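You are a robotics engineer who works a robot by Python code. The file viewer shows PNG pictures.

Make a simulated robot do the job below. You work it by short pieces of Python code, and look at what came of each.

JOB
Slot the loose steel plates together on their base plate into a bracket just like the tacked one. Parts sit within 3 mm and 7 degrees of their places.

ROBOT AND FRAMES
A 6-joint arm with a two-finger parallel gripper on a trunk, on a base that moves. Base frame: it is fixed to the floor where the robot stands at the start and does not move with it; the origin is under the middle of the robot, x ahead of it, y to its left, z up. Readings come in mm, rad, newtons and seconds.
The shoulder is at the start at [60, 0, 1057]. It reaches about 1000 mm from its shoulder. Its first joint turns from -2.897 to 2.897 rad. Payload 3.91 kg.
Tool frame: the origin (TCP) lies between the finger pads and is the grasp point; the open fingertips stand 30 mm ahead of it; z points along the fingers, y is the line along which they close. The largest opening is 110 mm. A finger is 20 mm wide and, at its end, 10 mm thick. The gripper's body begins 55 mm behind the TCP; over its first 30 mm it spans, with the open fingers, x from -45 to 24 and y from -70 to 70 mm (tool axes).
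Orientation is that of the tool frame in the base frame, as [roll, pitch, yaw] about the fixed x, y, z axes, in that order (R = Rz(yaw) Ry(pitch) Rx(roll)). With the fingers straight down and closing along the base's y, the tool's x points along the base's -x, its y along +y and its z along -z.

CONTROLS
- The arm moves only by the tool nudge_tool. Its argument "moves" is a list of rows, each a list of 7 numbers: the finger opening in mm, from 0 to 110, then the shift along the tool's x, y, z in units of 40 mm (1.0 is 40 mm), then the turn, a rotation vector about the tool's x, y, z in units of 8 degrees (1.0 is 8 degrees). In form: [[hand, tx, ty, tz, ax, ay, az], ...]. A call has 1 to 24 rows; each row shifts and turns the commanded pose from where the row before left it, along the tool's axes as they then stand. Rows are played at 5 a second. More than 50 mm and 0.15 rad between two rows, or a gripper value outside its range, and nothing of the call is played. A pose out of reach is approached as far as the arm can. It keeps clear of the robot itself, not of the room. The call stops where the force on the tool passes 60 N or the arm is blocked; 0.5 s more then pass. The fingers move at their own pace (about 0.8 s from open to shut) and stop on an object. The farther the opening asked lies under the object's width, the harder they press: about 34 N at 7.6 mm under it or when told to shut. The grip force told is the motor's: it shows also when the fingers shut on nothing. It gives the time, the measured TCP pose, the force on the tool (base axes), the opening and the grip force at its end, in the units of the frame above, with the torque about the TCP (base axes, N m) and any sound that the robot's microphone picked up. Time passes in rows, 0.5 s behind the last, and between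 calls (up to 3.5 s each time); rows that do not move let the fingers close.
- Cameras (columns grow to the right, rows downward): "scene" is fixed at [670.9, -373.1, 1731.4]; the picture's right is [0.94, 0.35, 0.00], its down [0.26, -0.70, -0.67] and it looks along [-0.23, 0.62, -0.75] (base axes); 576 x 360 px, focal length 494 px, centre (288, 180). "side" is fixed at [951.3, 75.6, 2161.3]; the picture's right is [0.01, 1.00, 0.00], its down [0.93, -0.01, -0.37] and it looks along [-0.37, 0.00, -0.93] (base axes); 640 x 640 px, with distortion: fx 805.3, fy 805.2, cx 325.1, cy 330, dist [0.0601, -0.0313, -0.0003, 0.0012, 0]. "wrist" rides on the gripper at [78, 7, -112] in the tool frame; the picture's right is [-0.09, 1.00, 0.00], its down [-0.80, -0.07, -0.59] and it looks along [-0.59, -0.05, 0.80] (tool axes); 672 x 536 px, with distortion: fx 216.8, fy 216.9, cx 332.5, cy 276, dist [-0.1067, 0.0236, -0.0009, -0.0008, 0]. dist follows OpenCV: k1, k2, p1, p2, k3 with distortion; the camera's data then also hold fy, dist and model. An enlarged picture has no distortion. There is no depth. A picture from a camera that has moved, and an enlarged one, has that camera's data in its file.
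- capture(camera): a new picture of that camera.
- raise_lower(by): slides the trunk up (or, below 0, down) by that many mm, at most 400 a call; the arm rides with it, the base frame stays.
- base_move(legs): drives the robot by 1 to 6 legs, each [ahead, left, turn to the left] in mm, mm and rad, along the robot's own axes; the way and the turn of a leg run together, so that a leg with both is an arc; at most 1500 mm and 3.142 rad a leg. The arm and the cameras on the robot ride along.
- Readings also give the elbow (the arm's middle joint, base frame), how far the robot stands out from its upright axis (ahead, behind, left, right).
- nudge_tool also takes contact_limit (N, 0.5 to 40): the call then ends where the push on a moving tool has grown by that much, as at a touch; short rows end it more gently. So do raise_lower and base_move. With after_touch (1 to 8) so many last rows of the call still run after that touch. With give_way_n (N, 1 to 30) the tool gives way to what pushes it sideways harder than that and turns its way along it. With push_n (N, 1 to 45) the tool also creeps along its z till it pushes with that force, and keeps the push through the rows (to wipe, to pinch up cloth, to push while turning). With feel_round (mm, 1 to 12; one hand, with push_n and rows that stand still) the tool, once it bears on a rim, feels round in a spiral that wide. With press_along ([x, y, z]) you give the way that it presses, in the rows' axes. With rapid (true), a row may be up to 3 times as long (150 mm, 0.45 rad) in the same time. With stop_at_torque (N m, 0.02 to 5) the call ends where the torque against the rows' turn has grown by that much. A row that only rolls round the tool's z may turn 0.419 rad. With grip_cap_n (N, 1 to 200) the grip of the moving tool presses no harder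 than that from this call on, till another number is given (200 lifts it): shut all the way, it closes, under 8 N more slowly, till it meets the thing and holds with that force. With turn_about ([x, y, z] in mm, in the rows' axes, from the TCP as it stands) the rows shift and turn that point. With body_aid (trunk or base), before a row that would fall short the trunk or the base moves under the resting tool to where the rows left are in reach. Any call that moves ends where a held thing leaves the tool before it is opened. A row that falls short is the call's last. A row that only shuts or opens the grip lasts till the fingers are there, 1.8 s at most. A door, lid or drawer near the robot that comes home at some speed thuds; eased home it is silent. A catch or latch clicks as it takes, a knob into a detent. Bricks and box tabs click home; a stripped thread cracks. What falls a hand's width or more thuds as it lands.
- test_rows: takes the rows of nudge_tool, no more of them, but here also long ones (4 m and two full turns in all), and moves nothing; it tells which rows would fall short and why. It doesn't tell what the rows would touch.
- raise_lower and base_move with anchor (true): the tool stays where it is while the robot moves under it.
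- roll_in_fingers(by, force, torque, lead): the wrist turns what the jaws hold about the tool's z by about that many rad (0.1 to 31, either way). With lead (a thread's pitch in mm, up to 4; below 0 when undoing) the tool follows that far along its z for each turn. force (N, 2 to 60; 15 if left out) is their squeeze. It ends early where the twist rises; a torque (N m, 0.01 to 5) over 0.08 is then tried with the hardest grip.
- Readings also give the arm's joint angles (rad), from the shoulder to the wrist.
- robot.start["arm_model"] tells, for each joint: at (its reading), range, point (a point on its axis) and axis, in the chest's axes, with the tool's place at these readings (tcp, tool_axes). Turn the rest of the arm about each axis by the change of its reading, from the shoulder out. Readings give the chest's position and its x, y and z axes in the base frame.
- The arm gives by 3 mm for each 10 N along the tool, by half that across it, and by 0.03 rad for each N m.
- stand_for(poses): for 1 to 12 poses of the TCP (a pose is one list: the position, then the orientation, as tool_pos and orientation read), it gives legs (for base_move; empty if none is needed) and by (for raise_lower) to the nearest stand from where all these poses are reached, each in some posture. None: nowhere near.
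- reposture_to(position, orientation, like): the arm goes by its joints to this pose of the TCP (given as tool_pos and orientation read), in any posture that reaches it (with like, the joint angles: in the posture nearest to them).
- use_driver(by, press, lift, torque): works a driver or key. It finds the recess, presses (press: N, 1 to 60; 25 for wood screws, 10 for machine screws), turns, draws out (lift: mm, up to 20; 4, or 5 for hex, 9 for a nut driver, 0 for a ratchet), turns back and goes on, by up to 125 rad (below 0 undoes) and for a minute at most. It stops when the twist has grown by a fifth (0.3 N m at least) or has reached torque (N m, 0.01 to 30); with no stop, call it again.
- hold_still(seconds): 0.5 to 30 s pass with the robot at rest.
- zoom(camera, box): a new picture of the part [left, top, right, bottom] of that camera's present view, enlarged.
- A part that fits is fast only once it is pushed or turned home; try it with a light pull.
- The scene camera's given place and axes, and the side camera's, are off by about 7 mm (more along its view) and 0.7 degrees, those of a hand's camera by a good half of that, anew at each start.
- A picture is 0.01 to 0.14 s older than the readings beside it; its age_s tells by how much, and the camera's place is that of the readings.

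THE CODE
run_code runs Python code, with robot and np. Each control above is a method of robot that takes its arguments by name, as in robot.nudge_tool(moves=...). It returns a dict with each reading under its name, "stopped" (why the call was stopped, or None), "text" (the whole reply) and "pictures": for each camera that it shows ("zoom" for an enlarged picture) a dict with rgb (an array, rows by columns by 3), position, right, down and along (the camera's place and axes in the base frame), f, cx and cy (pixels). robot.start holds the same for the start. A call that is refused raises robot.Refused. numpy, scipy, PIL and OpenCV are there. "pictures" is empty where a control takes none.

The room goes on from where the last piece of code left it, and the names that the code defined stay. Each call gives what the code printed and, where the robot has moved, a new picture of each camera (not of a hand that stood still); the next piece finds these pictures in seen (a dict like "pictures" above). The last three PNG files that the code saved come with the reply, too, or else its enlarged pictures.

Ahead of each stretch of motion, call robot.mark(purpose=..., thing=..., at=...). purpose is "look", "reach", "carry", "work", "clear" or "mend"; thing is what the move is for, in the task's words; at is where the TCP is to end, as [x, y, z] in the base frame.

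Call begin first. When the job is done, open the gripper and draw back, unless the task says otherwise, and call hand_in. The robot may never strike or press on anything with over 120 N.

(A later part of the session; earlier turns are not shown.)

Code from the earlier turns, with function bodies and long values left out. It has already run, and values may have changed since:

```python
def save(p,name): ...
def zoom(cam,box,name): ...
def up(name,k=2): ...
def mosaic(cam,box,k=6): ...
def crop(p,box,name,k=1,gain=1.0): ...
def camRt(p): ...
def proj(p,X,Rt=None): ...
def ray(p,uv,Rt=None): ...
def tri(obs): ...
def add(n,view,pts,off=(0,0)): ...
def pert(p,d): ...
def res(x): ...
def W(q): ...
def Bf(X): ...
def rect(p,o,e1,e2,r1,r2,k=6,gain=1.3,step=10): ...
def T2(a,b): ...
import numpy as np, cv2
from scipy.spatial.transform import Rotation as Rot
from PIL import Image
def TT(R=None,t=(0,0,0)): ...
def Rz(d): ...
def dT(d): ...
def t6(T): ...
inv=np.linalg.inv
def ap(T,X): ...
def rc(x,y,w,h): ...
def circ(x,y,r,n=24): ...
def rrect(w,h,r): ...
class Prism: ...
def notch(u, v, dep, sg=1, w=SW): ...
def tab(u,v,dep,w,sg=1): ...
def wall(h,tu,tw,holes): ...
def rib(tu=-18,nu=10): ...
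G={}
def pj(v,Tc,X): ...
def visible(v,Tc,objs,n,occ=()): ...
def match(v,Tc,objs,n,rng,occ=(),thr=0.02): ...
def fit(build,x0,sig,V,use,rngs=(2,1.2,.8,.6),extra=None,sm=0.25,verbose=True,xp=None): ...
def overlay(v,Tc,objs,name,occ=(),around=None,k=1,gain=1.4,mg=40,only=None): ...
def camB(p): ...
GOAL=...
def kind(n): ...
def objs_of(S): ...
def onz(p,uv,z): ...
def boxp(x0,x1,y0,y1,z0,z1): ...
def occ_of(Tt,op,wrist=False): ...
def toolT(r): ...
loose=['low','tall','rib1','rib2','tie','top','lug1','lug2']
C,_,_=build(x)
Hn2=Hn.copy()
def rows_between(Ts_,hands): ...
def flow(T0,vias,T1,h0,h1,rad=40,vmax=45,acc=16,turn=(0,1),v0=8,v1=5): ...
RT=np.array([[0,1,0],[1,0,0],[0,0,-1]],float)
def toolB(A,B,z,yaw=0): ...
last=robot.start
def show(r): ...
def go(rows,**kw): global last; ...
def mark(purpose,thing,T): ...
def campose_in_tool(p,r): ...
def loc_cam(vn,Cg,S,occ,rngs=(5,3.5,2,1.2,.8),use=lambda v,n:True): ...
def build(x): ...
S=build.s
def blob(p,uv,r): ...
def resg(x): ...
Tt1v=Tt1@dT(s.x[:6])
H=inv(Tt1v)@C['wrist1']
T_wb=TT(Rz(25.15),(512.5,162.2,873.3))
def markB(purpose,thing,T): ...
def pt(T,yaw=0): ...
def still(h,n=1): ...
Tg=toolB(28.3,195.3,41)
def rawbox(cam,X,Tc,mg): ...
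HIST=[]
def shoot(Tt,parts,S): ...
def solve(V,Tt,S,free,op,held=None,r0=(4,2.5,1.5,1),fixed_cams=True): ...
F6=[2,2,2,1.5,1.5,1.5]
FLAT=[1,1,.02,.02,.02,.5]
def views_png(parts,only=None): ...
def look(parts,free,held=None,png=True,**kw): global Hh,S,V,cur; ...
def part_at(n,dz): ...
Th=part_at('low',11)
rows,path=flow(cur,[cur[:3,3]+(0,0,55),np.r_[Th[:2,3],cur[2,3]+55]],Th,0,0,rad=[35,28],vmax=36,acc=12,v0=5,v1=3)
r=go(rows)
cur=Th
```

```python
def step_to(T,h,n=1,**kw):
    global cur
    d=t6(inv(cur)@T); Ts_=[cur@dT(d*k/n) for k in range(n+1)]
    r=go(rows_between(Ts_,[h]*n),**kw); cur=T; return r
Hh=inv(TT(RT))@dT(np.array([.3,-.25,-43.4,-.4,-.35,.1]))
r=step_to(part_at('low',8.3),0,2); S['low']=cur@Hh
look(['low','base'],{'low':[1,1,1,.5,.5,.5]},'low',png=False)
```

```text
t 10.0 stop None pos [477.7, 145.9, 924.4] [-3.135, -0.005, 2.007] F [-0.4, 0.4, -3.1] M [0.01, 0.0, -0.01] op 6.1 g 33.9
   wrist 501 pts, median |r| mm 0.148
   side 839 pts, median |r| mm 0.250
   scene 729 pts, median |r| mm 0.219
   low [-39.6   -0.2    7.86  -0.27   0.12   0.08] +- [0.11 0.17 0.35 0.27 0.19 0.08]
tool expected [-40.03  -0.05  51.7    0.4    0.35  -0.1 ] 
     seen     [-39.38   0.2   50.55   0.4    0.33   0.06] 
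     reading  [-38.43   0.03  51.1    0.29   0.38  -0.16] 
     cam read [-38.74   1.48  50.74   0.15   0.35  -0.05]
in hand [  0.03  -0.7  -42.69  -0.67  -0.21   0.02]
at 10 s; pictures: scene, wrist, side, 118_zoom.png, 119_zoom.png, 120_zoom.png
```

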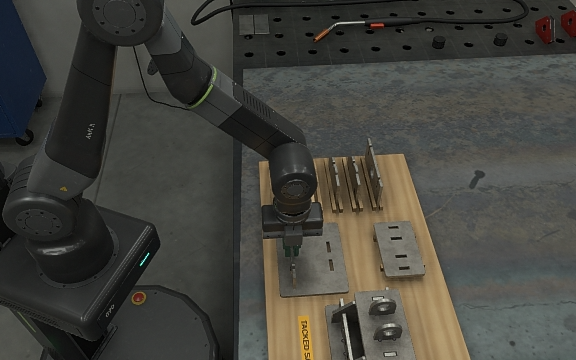

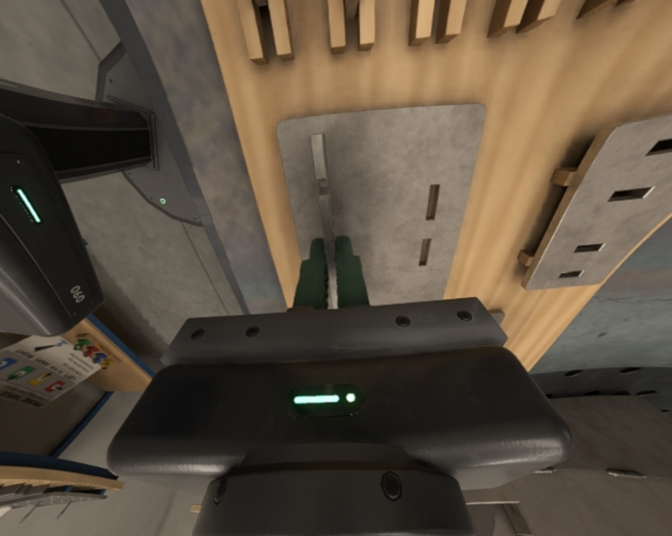

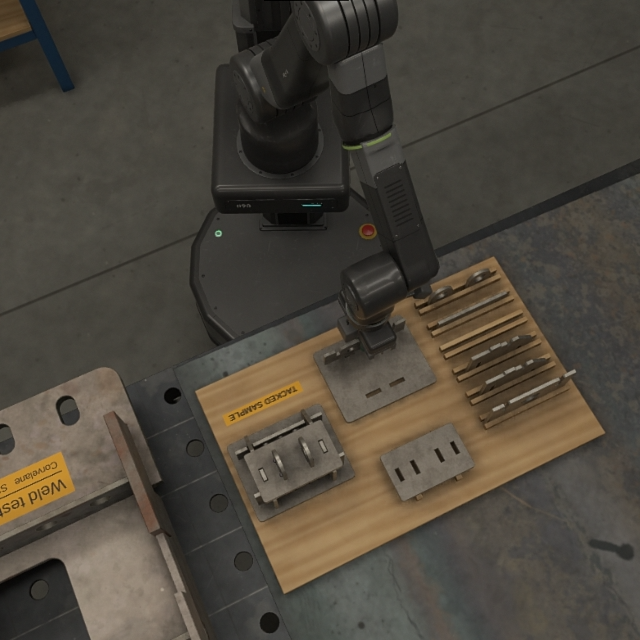

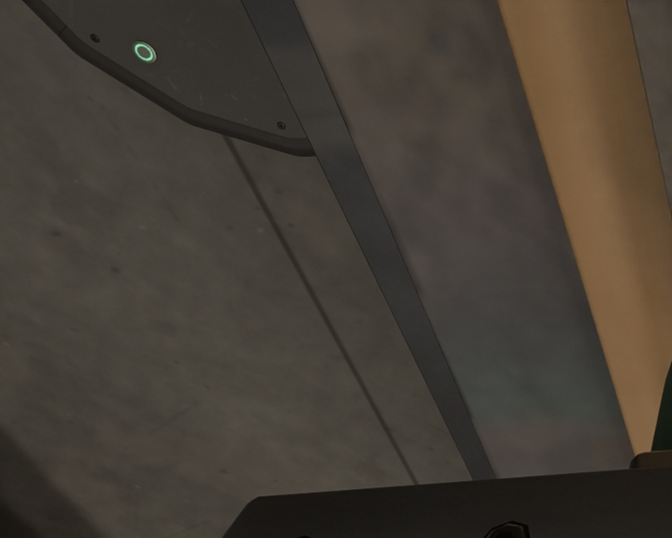

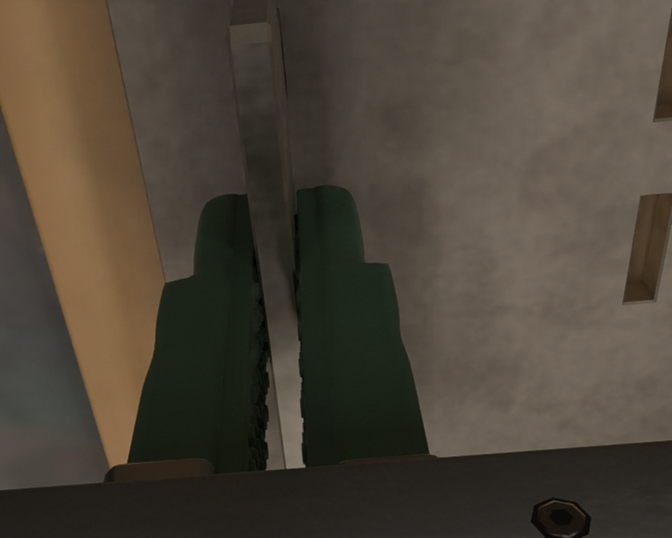

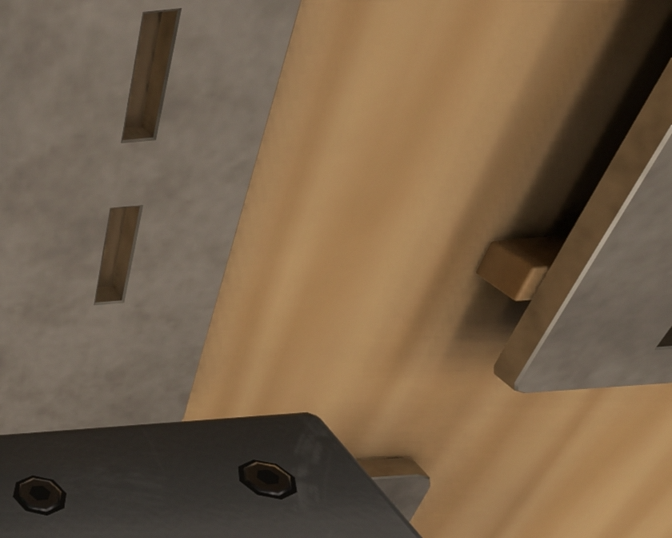

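```python
def shift(steps,h,**kw):
    global cur
    Ts_=[cur]
    for d in steps: Ts_.append(TT(None,d)@Ts_[-1])
    r=go(rows_between(Ts_,[h]*len(steps)),**kw); cur=Ts_[-1]; return r
z0=last['tool_pos'][2]
r=shift([(-.35,.1,-1.5),(0,0,-3),(0,0,-3),(0,0,-2.5)],0,contact_limit=8)
print(r['text']); print(r['tool_pos'][2]-z0)
cur=TT(None,(0,0,2))@cur; S['low']=cur@Hh
look(['low','base'],{'low':[1,1,1,.5,.5,.5],'base':FLAT},'low')
```

```text
t 11.1 stop None pos [476.6, 146.6, 916.5] [-3.133, -0.003, 2.007] F [-2.4, -1.1, 4.5] M [-0.22, 0.0, -0.03] op 6.1 g 34.6
time: 11.1
tool_pos: [476.6, 146.6, 916.5]
orientation: [-3.133, -0.003, 2.007]
contact_force: [-2.4, -1.1, 4.5]
ft_torque: [-0.22, 0.0, -0.03]
opening: 6.1
grasp_force: 34.6
joint angles: [-0.483, 0.684, 0.0, 1.719, 0.007, 0.747, 1.613]
elbow: [264.5, 108.0, 1420.6]
joints allow a turn about the tool's z of: [1.396, -4.538]
trunk travel left (down, up): [-472.0, 68.0]
robot x, y, heading: [-1.9, -1.2, 0.003]
stands out: [539.0, 280.0, 280.0, 280.0]
chest position: [1.5, 0.6, 1057.0]
chest axes: [[1.0, -0.0001, -0.0005], [0.0001, 1.0, -0.0004], [0.0005, 0.0004, 1.0]]
-7.899999999999977
   wrist 468 pts, median |r| mm 0.114
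   side 814 pts, median |r| mm 0.237
   scene 707 pts, median |r| mm 0.192
   low [-39.7    0.59  -0.5   -0.26   0.37   0.1 ] +- [0.13 0.18 0.37 0.28 0.2  0.09]
   base [-0.07 -0.   -0.   -0.   -0.    0.08] +- [0.05 0.07 0.02 0.02 0.02 0.06]
tool expected [-39.73   0.3   42.55   0.4    0.33   0.06] 
     seen     [-39.53   0.78  43.18   0.13   0.47   0.05] 
     reading  [-39.13   1.14  43.2    0.17   0.49  -0.16] 
     cam read [-38.89   0.54  42.26   0.15   0.49  -0.04]
in hand [  0.19  -0.29 -43.67  -0.39  -0.1    0.05]
at 11 s; pictures: scene, wrist, side, a.png, b.png
```

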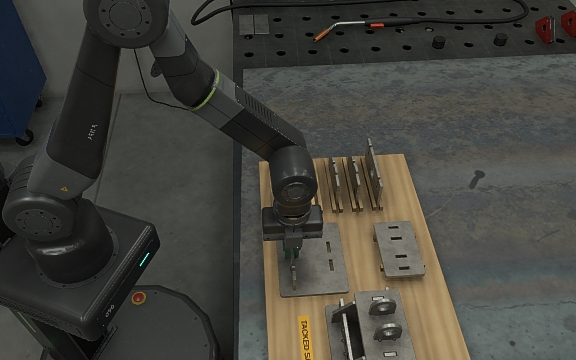

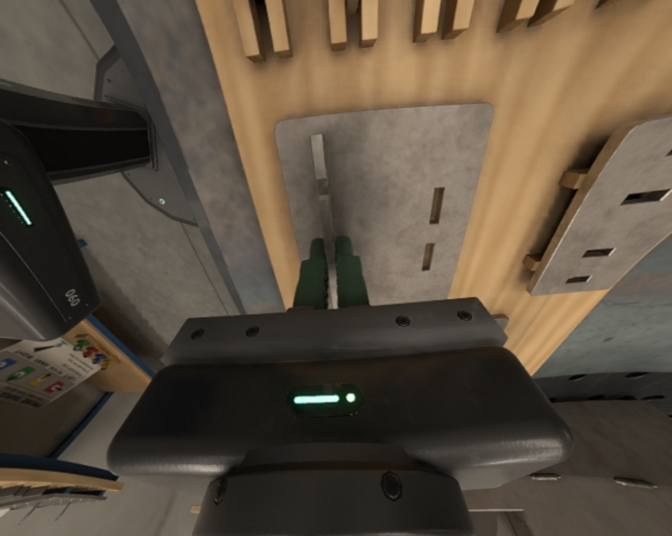

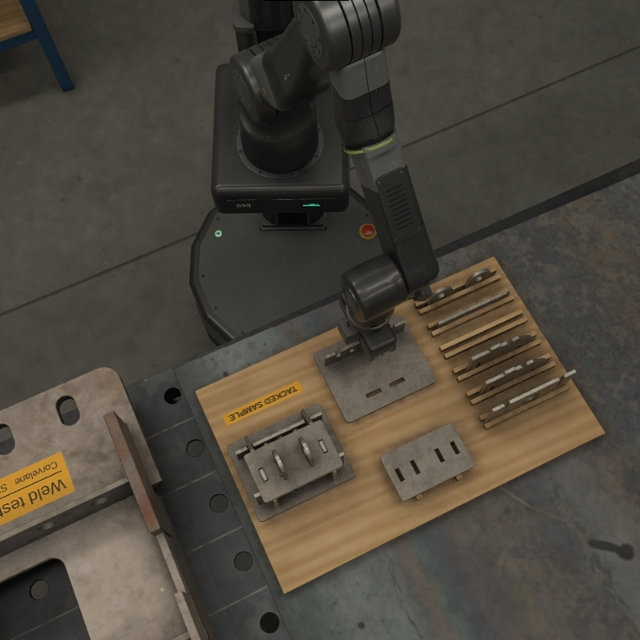

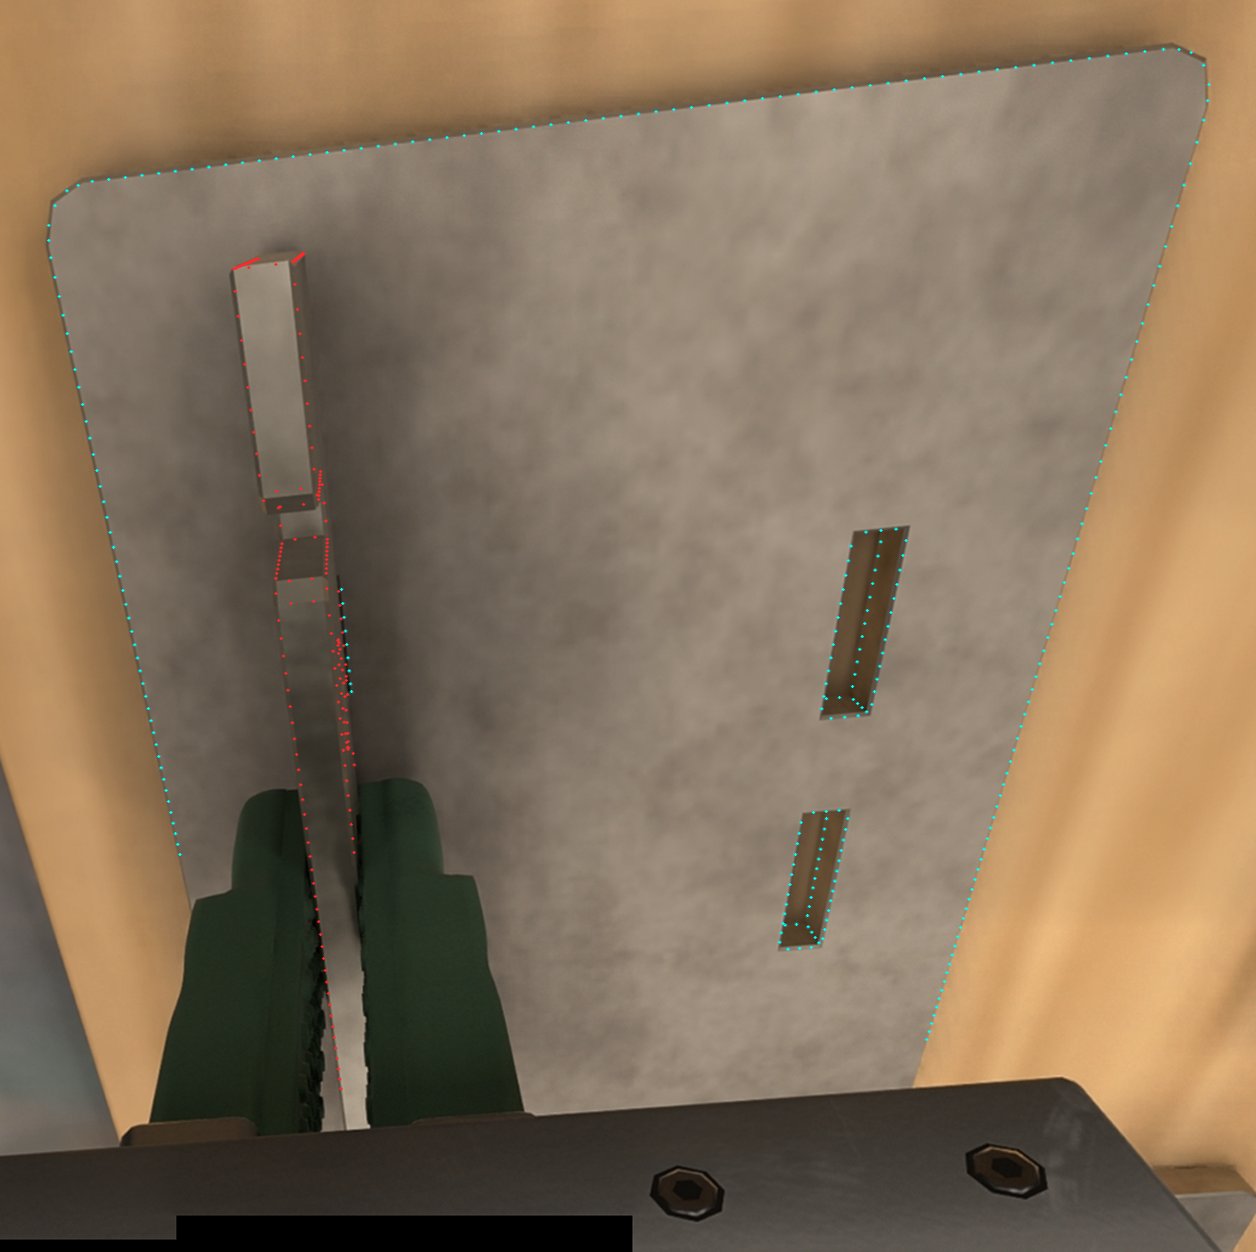

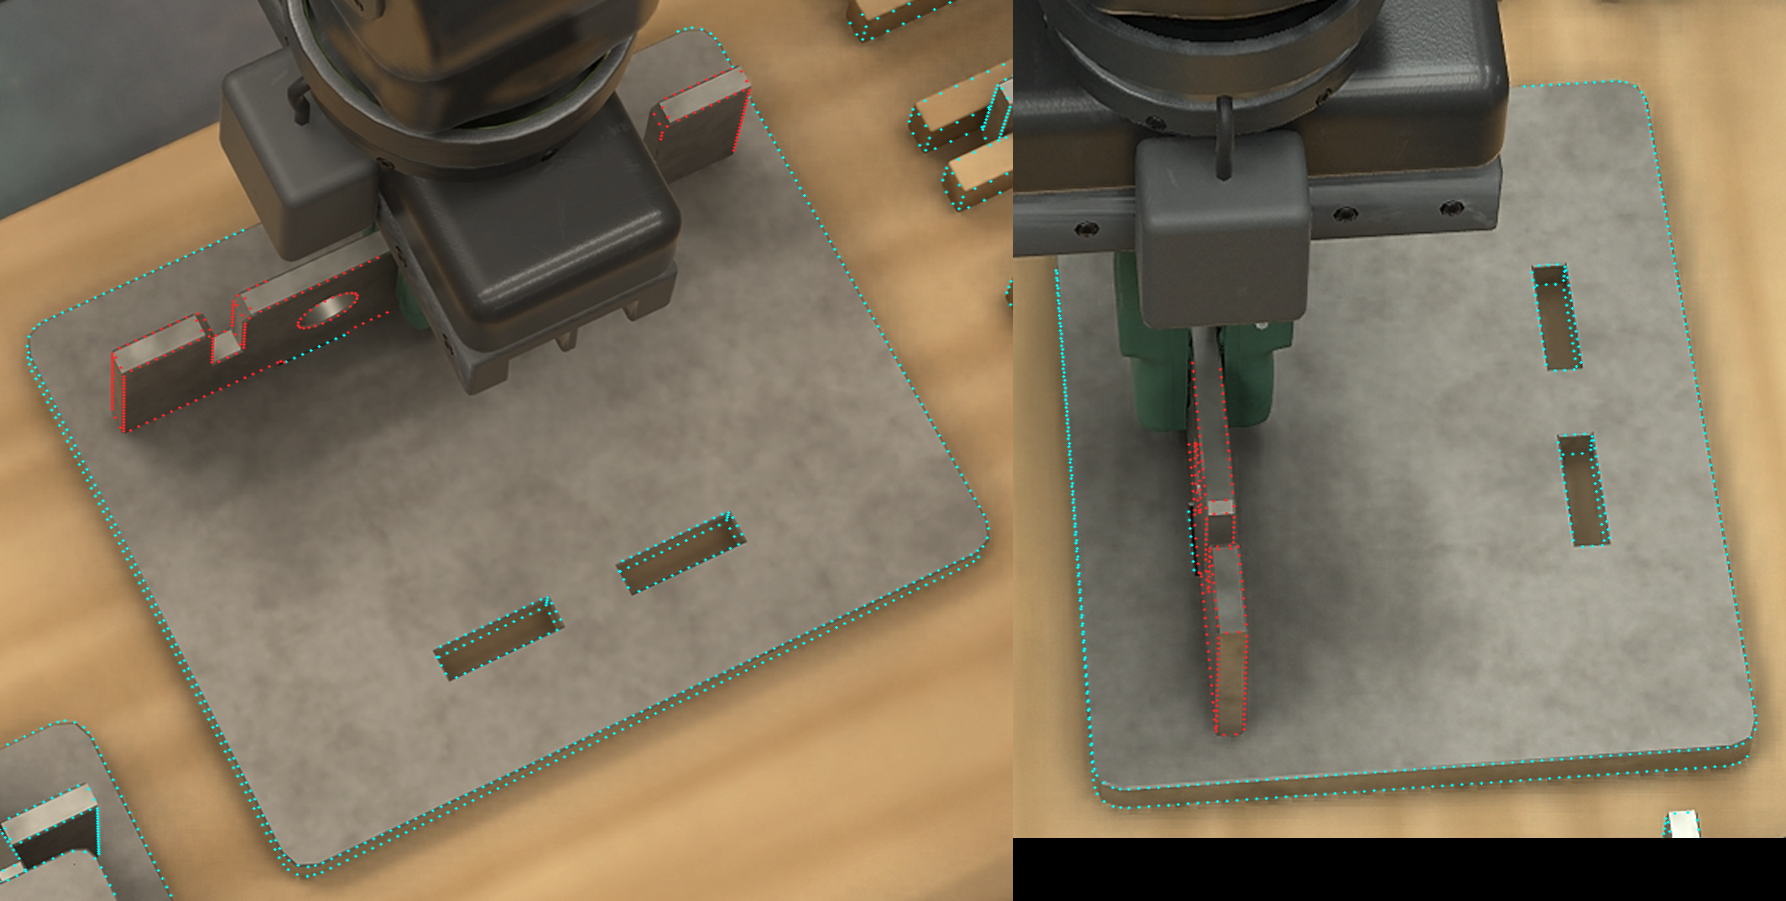

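```python
S['base']=TT(); S['low']=TT(None,(-39.7,.5,0))
def release_and_reach(name_from,name_to,Tg,zc,op_rel,op_next,stop_above=10,rise=25,turn=(0,1),bias=(0,0,0),rad=(30,30)):
    global cur
    Tup=TT(None,(0,0,rise))@cur; T1=TT(None,np.array(bias)+(0,0,stop_above))@Tg
    markB('clear',name_from,Tup)
    Ts_=[TT(None,(0,0,rise*f))@cur for f in (0,.2,.55,1)]
    r=go(still(op_rel)+rows_between(Ts_,[op_rel]*3)); cur=Tup
    if r['stopped']: return r
    rows,path=flow(cur,[np.r_[cur[:2,3],zc],np.r_[T1[:2,3],zc]],T1,op_rel,op_next,rad=list(rad),vmax=44,acc=14,v0=10,v1=4,turn=turn)
    print(np.array([q[:3,3] for q in path]).round(0).tolist())
    markB('reach',name_to,Tg); r=go(rows); cur=T1; return r
Tg=toolB(163.3,195.35,66)
r=release_and_reach('low steel plate with three holes','tall steel plate with one hole',Tg,128,26,26,rise=38,bias=(-1,-1,0),rad=(45,25))
look(['tall','rail6','rail11'],{})
```

```text
t 13.8 stop None pos [476.9, 145.0, 951.5] [-3.135, -0.003, 2.007] F [-0.3, -0.6, 0.3] M [0.03, 0.0, 0.02] op 25.9 g 0.1
[[-40.0, 1.0, 81.0], [-39.0, 2.0, 97.0], [-29.0, 11.0, 120.0], [-2.0, 37.0, 128.0], [28.0, 65.0, 128.0], [57.0, 94.0, 128.0], [87.0, 122.0, 128.0], [117.0, 150.0, 128.0], [146.0, 179.0, 128.0], [162.0, 194.0, 107.0], [162.0, 194.0, 86.0], [162.0, 194.0, 76.0]]
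t 16.5 stop None pos [577.8, 406.8, 949.0] [3.141, -0.003, 2.008] F [0.0, 0.2, -0.4] M [-0.01, -0.01, 0.0] op 25.9 g 0.1
   wrist 1336 pts, median |r| mm 0.231
   side 1091 pts, median |r| mm 0.240
   scene 1214 pts, median |r| mm 0.223
tool expected [162.3  194.35  76.     0.     0.     0.  ] 
     seen     [161.8  193.74  74.36   0.1   -0.29  -0.04] 
     reading  [163.06 193.66  75.7    0.17  -0.03  -0.1 ] 
     cam read [163.37 195.13  74.1    0.14  -0.04  -0.09]
at 16 s; pictures: scene, wrist, side, a.png, b.png
```

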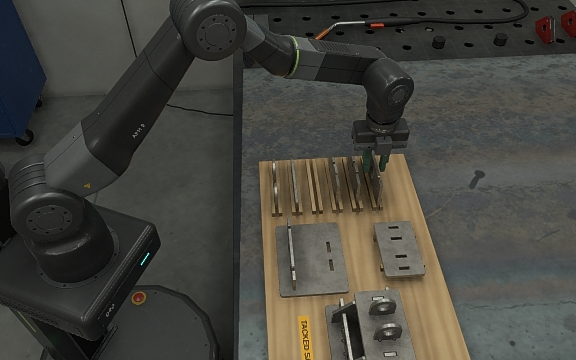

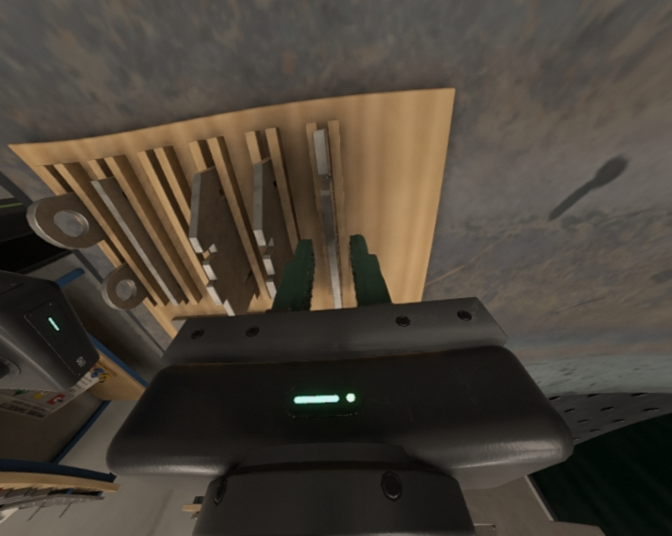

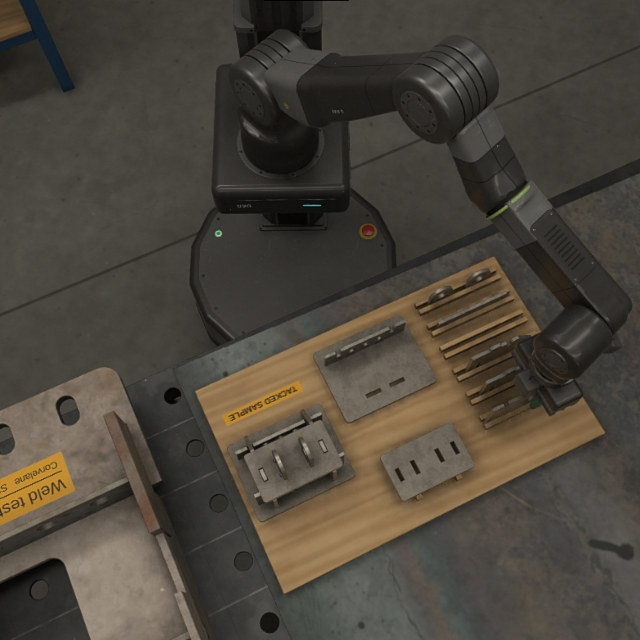

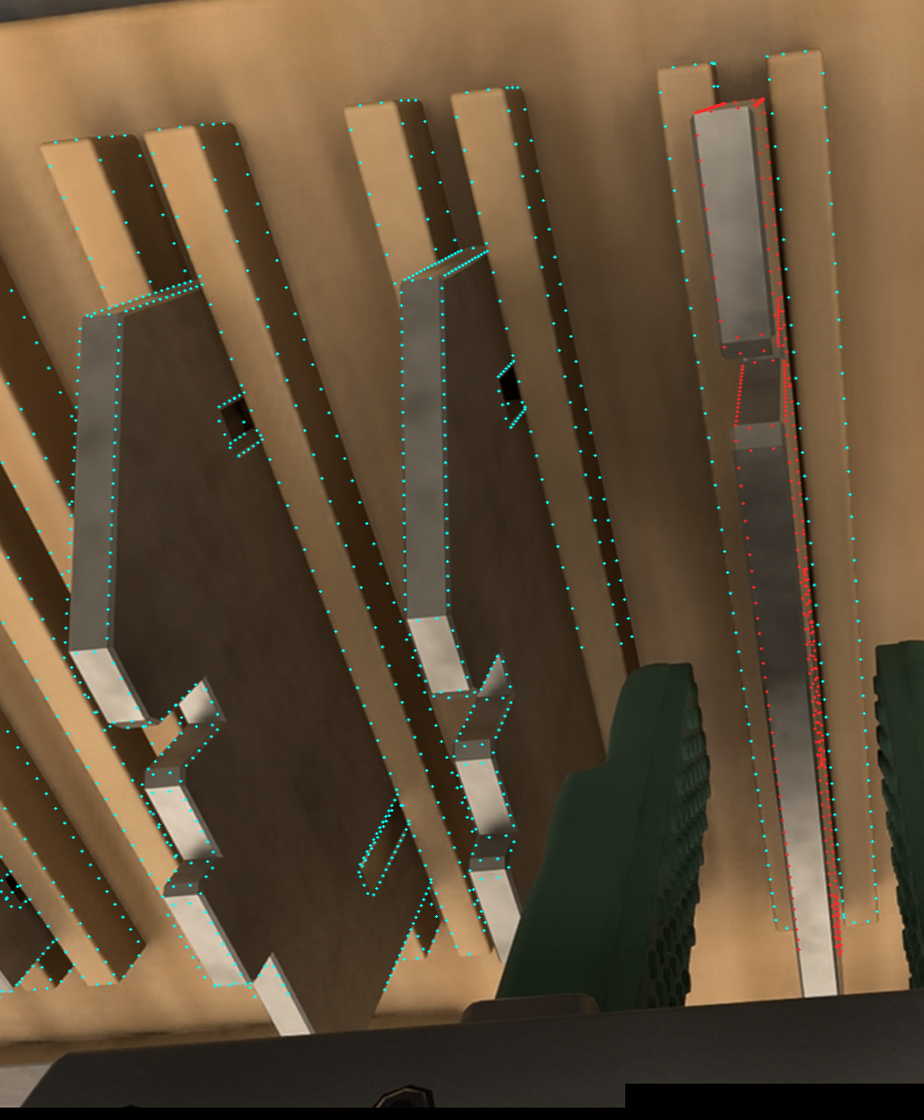

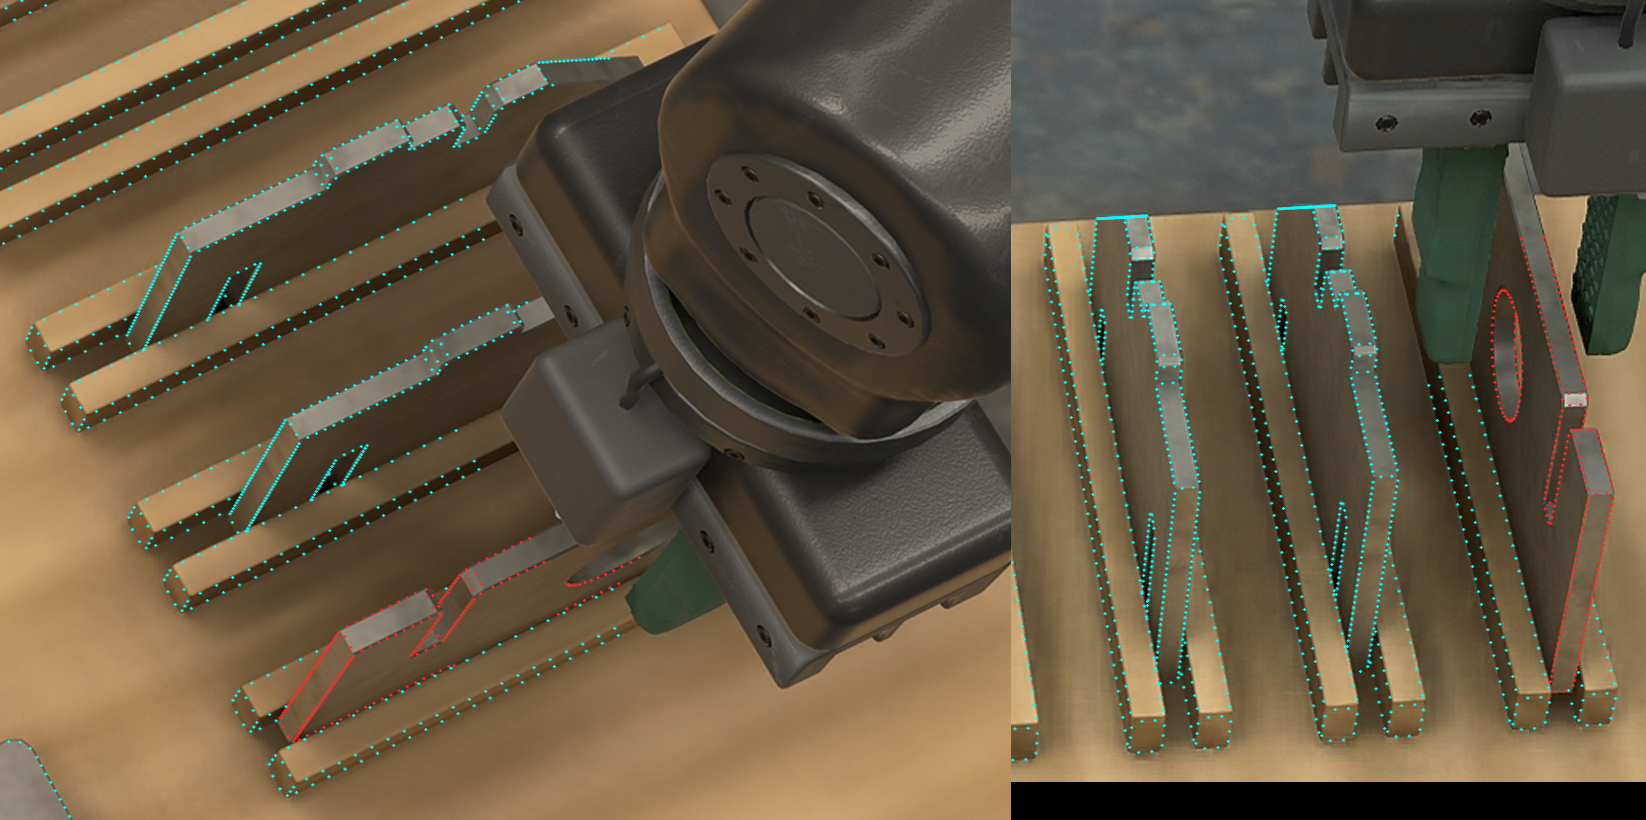

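```python
def grasp(Tg,op,thing):
    global cur
    markB('reach',thing,Tg); d=t6(inv(cur)@Tg); Ts_=[cur@dT(d*k) for k in (0,.65,1)]
    r=go(rows_between(Ts_,[op]*2)+still(0)); cur=Tg; return r
r=grasp(toolB(163.15,195.35,62),26,'tall steel plate with one hole')
look(['tall','rail6','rail11'],{'tall':[1.5,1,.3,.3,1,1]},'tall')
```

```text
t 17.8 stop None pos [578.2, 408.5, 936.1] [3.141, -0.002, 2.008] F [-0.7, -0.1, 0.6] M [0.01, -0.01, 0.02] op 5.9 g 33.4
   wrist 1099 pts, median |r| mm 0.237
   side 1093 pts, median |r| mm 0.226
   scene 1218 pts, median |r| mm 0.212
   tall [163.89 195.61  -0.36   0.15  -0.52  -0.01] +- [0.1  0.23 0.23 0.19 0.11 0.07]
tool expected [163.15 195.35  62.     0.     0.     0.  ] 
     seen     [163.3  195.31  62.83   0.04  -0.42  -0.03] 
     reading  [164.15 195.03  62.8    0.11  -0.03  -0.1 ] 
     cam read [165.1  196.27  62.2    0.22   0.04  -0.1 ]
in hand [  0.12   0.26 -63.2    0.12  -0.1    0.02]
at 18 s; pictures: scene, wrist, side, a.png, b.png
```

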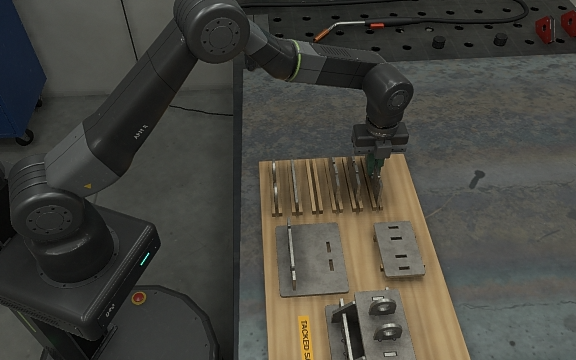

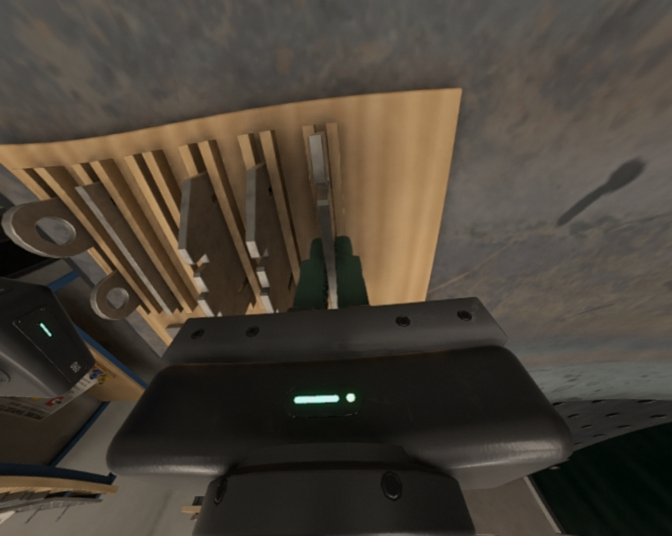

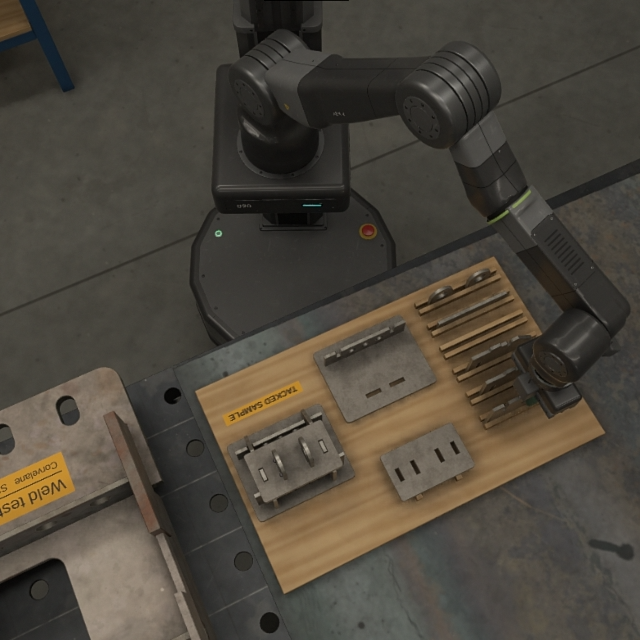

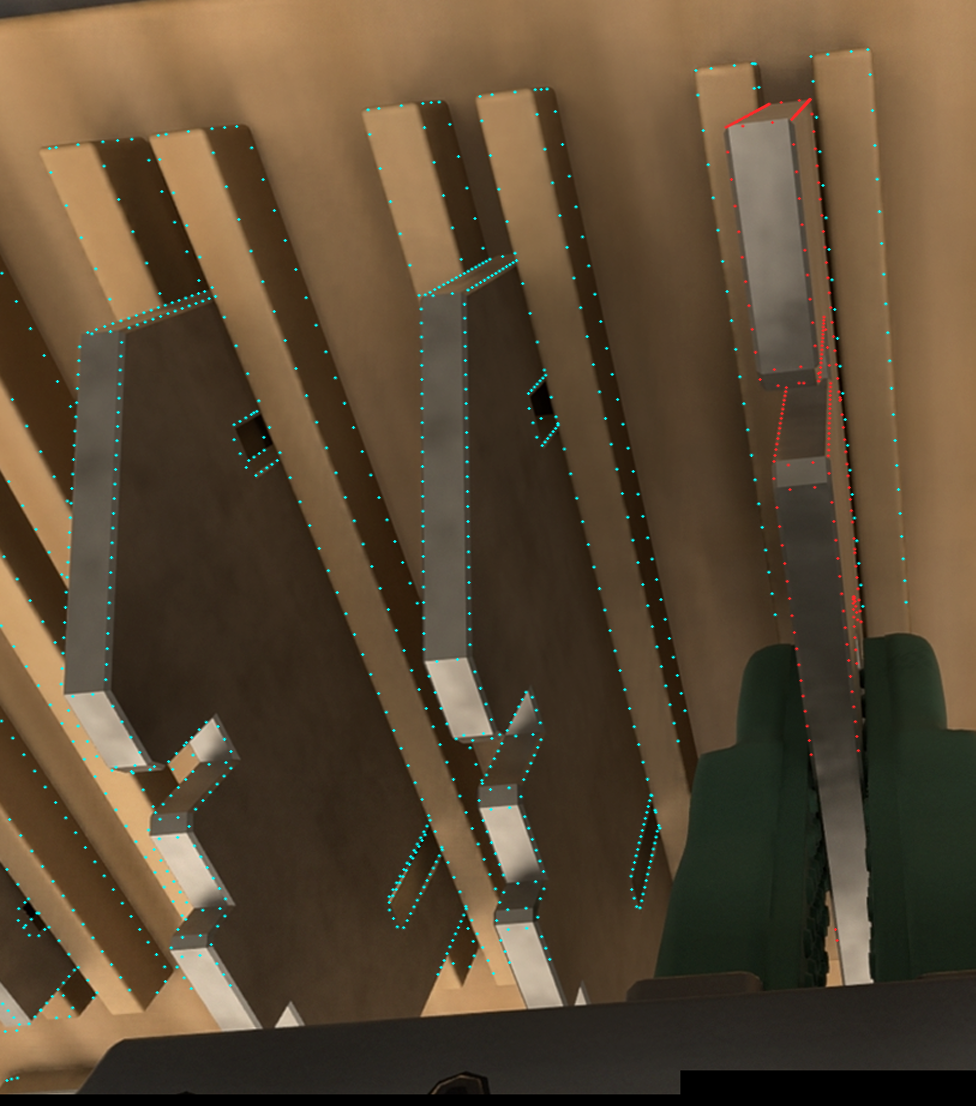

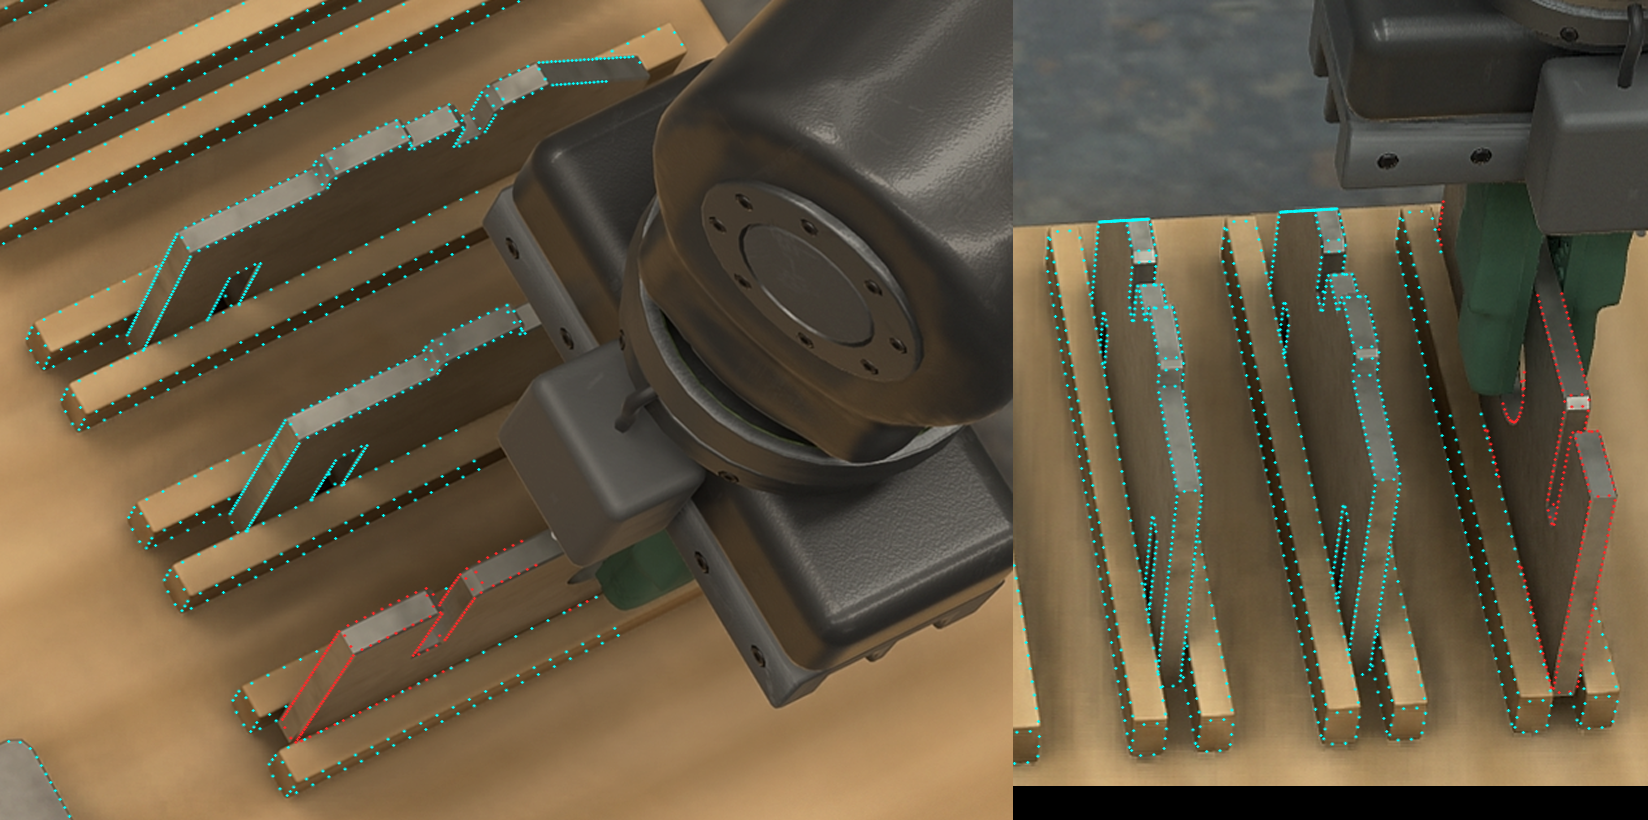

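```python
from scipy.spatial import cKDTree
def surf(g):
    if not hasattr(g,'SP'):
        u,v=np.meshgrid(np.arange(g.lo[0]+1,g.hi[0],3),np.arange(g.lo[1]+1,g.hi[1],3)); q=np.c_[u.ravel(),v.ravel()]; i=((q-g.lo[:2])*g.k).astype(int); q=q[g.mask[i[:,1],i[:,0]]>0]
        g.SP=np.vstack([g.P]+[ap(g.L,np.c_[q,np.full(len(q),w)]) for w in(g.w0,g.w1)])
    return g.SP
GFc=boxp(-10,10,0,15,-55,30); GBc=boxp(-45,24,-70,70,-100,-55)
def clearance(path,op,held=None):
    nm=[n for n in S if n not in(held,'label')]; P=[ap(S[n],surf(G[kind(n)])) for n in nm]; lab=np.repeat(nm,[len(p) for p in P]); tr=cKDTree(np.vstack(P))
    Q=[ap(TT(None,(0,op/2,0)),surf(GFc)),ap(TT(Rz(180),(0,-op/2,0)),surf(GFc)),surf(GBc)]+([ap(Hh,surf(G[kind(held)]))] if held else []); Q=np.vstack(Q); out=[]
    for a,b in zip(path[:-1],path[1:]):
        d=t6(inv(a)@b); best=(40,'')
        for f in(.25,.5,.75,1):
            dd,ii=tr.query(ap(a@dT(d*f),Q),distance_upper_bound=40); j=dd.argmin()
            if dd[j]<best[0]: best=(round(float(dd[j])),str(lab[ii[j]]))
        out.append(best)
    return out
def plan_carry(n,dz,zc,rad=(40,40),turn=(0,1),bias=(0,0,0),vias=None):
    Th=TT(None,bias)@part_at(n,dz)
    rows,path=flow(cur,vias or [np.r_[cur[:2,3],zc],np.r_[Th[:2,3],zc]],Th,0,0,rad=list(rad),vmax=38,acc=12,v0=5,v1=3,turn=turn)
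    cl=clearance(path,last['opening'],n)
    for q,c in zip(path[1:],cl): print(t6(q@Hh)[[0,1,2,5]].round(0),c)
    return rows,Th,cl
rows,Th,cl=plan_carry('tall',11.5,cur[2,3]+92,rad=(55,45))
assert min(c[0] for c in cl[2:-2])>=10
markB('carry','tall steel plate with one hole',part_at('tall',0))
r=go(rows); cur=Th; S['tall']=cur@Hh
look(['tall','base'],{'tall':[1,1,1,.5,.5,.5],'low':[1,1,.05,.05,1.5,1]},'tall')
```

```text
[164. 196.  10.  -0.] (1, 'rail11')
[164. 196.  30.  -0.] (4, 'rail11')
[162. 193.  61.  -0.] (24, 'rib2')
[149. 173.  87.  -0.] (28, 'rib2')
[131. 143.  92.  -0.] (17, 'rib2')
[112. 113.  92.  -0.] (16, 'rib2')
[93. 83. 92. -0.] (23, 'rib2')
[74. 53. 92. -0.] (30, 'rib1')
[55. 23. 89. -0.] (33, 'rib1')
[41.  2. 66. -0.] (40, '')
[40.  0. 37. -0.] (31, 'base')
[40.  0. 19. -0.] (13, 'base')
[40.  0. 12.  0.] (5, 'base')
t 20.8 stop None pos [549.4, 179.2, 948.7] [-3.134, -0.004, 2.008] F [-0.7, -0.2, -2.7] M [-0.02, -0.03, -0.02] op 6.0 g 34.0
   wrist 1287 pts, median |r| mm 0.147
   side 827 pts, median |r| mm 0.239
   scene 1357 pts, median |r| mm 0.202
   tall [41.    0.58 10.39  0.14  0.44 -0.09] +- [0.09 0.18 0.33 0.19 0.1  0.07]
   low [-39.68   0.64   0.     0.    -0.09   0.02] +- [0.08 0.1  0.05 0.05 0.15 0.06]
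tool expected [39.99 -0.14 74.7  -0.12  0.1  -0.02] 
     seen     [41.72  0.61 74.89  0.18  0.62 -0.04] 
     reading  [40.63 -0.29 75.4   0.23  0.43 -0.1 ] 
     cam read [41.8   1.43 73.78  0.22  0.57 -0.14]
in hand [ -0.02  -0.24 -64.51  -0.04  -0.18  -0.05]
at 21 s; pictures: scene, wrist, side, a.png, b.png
```

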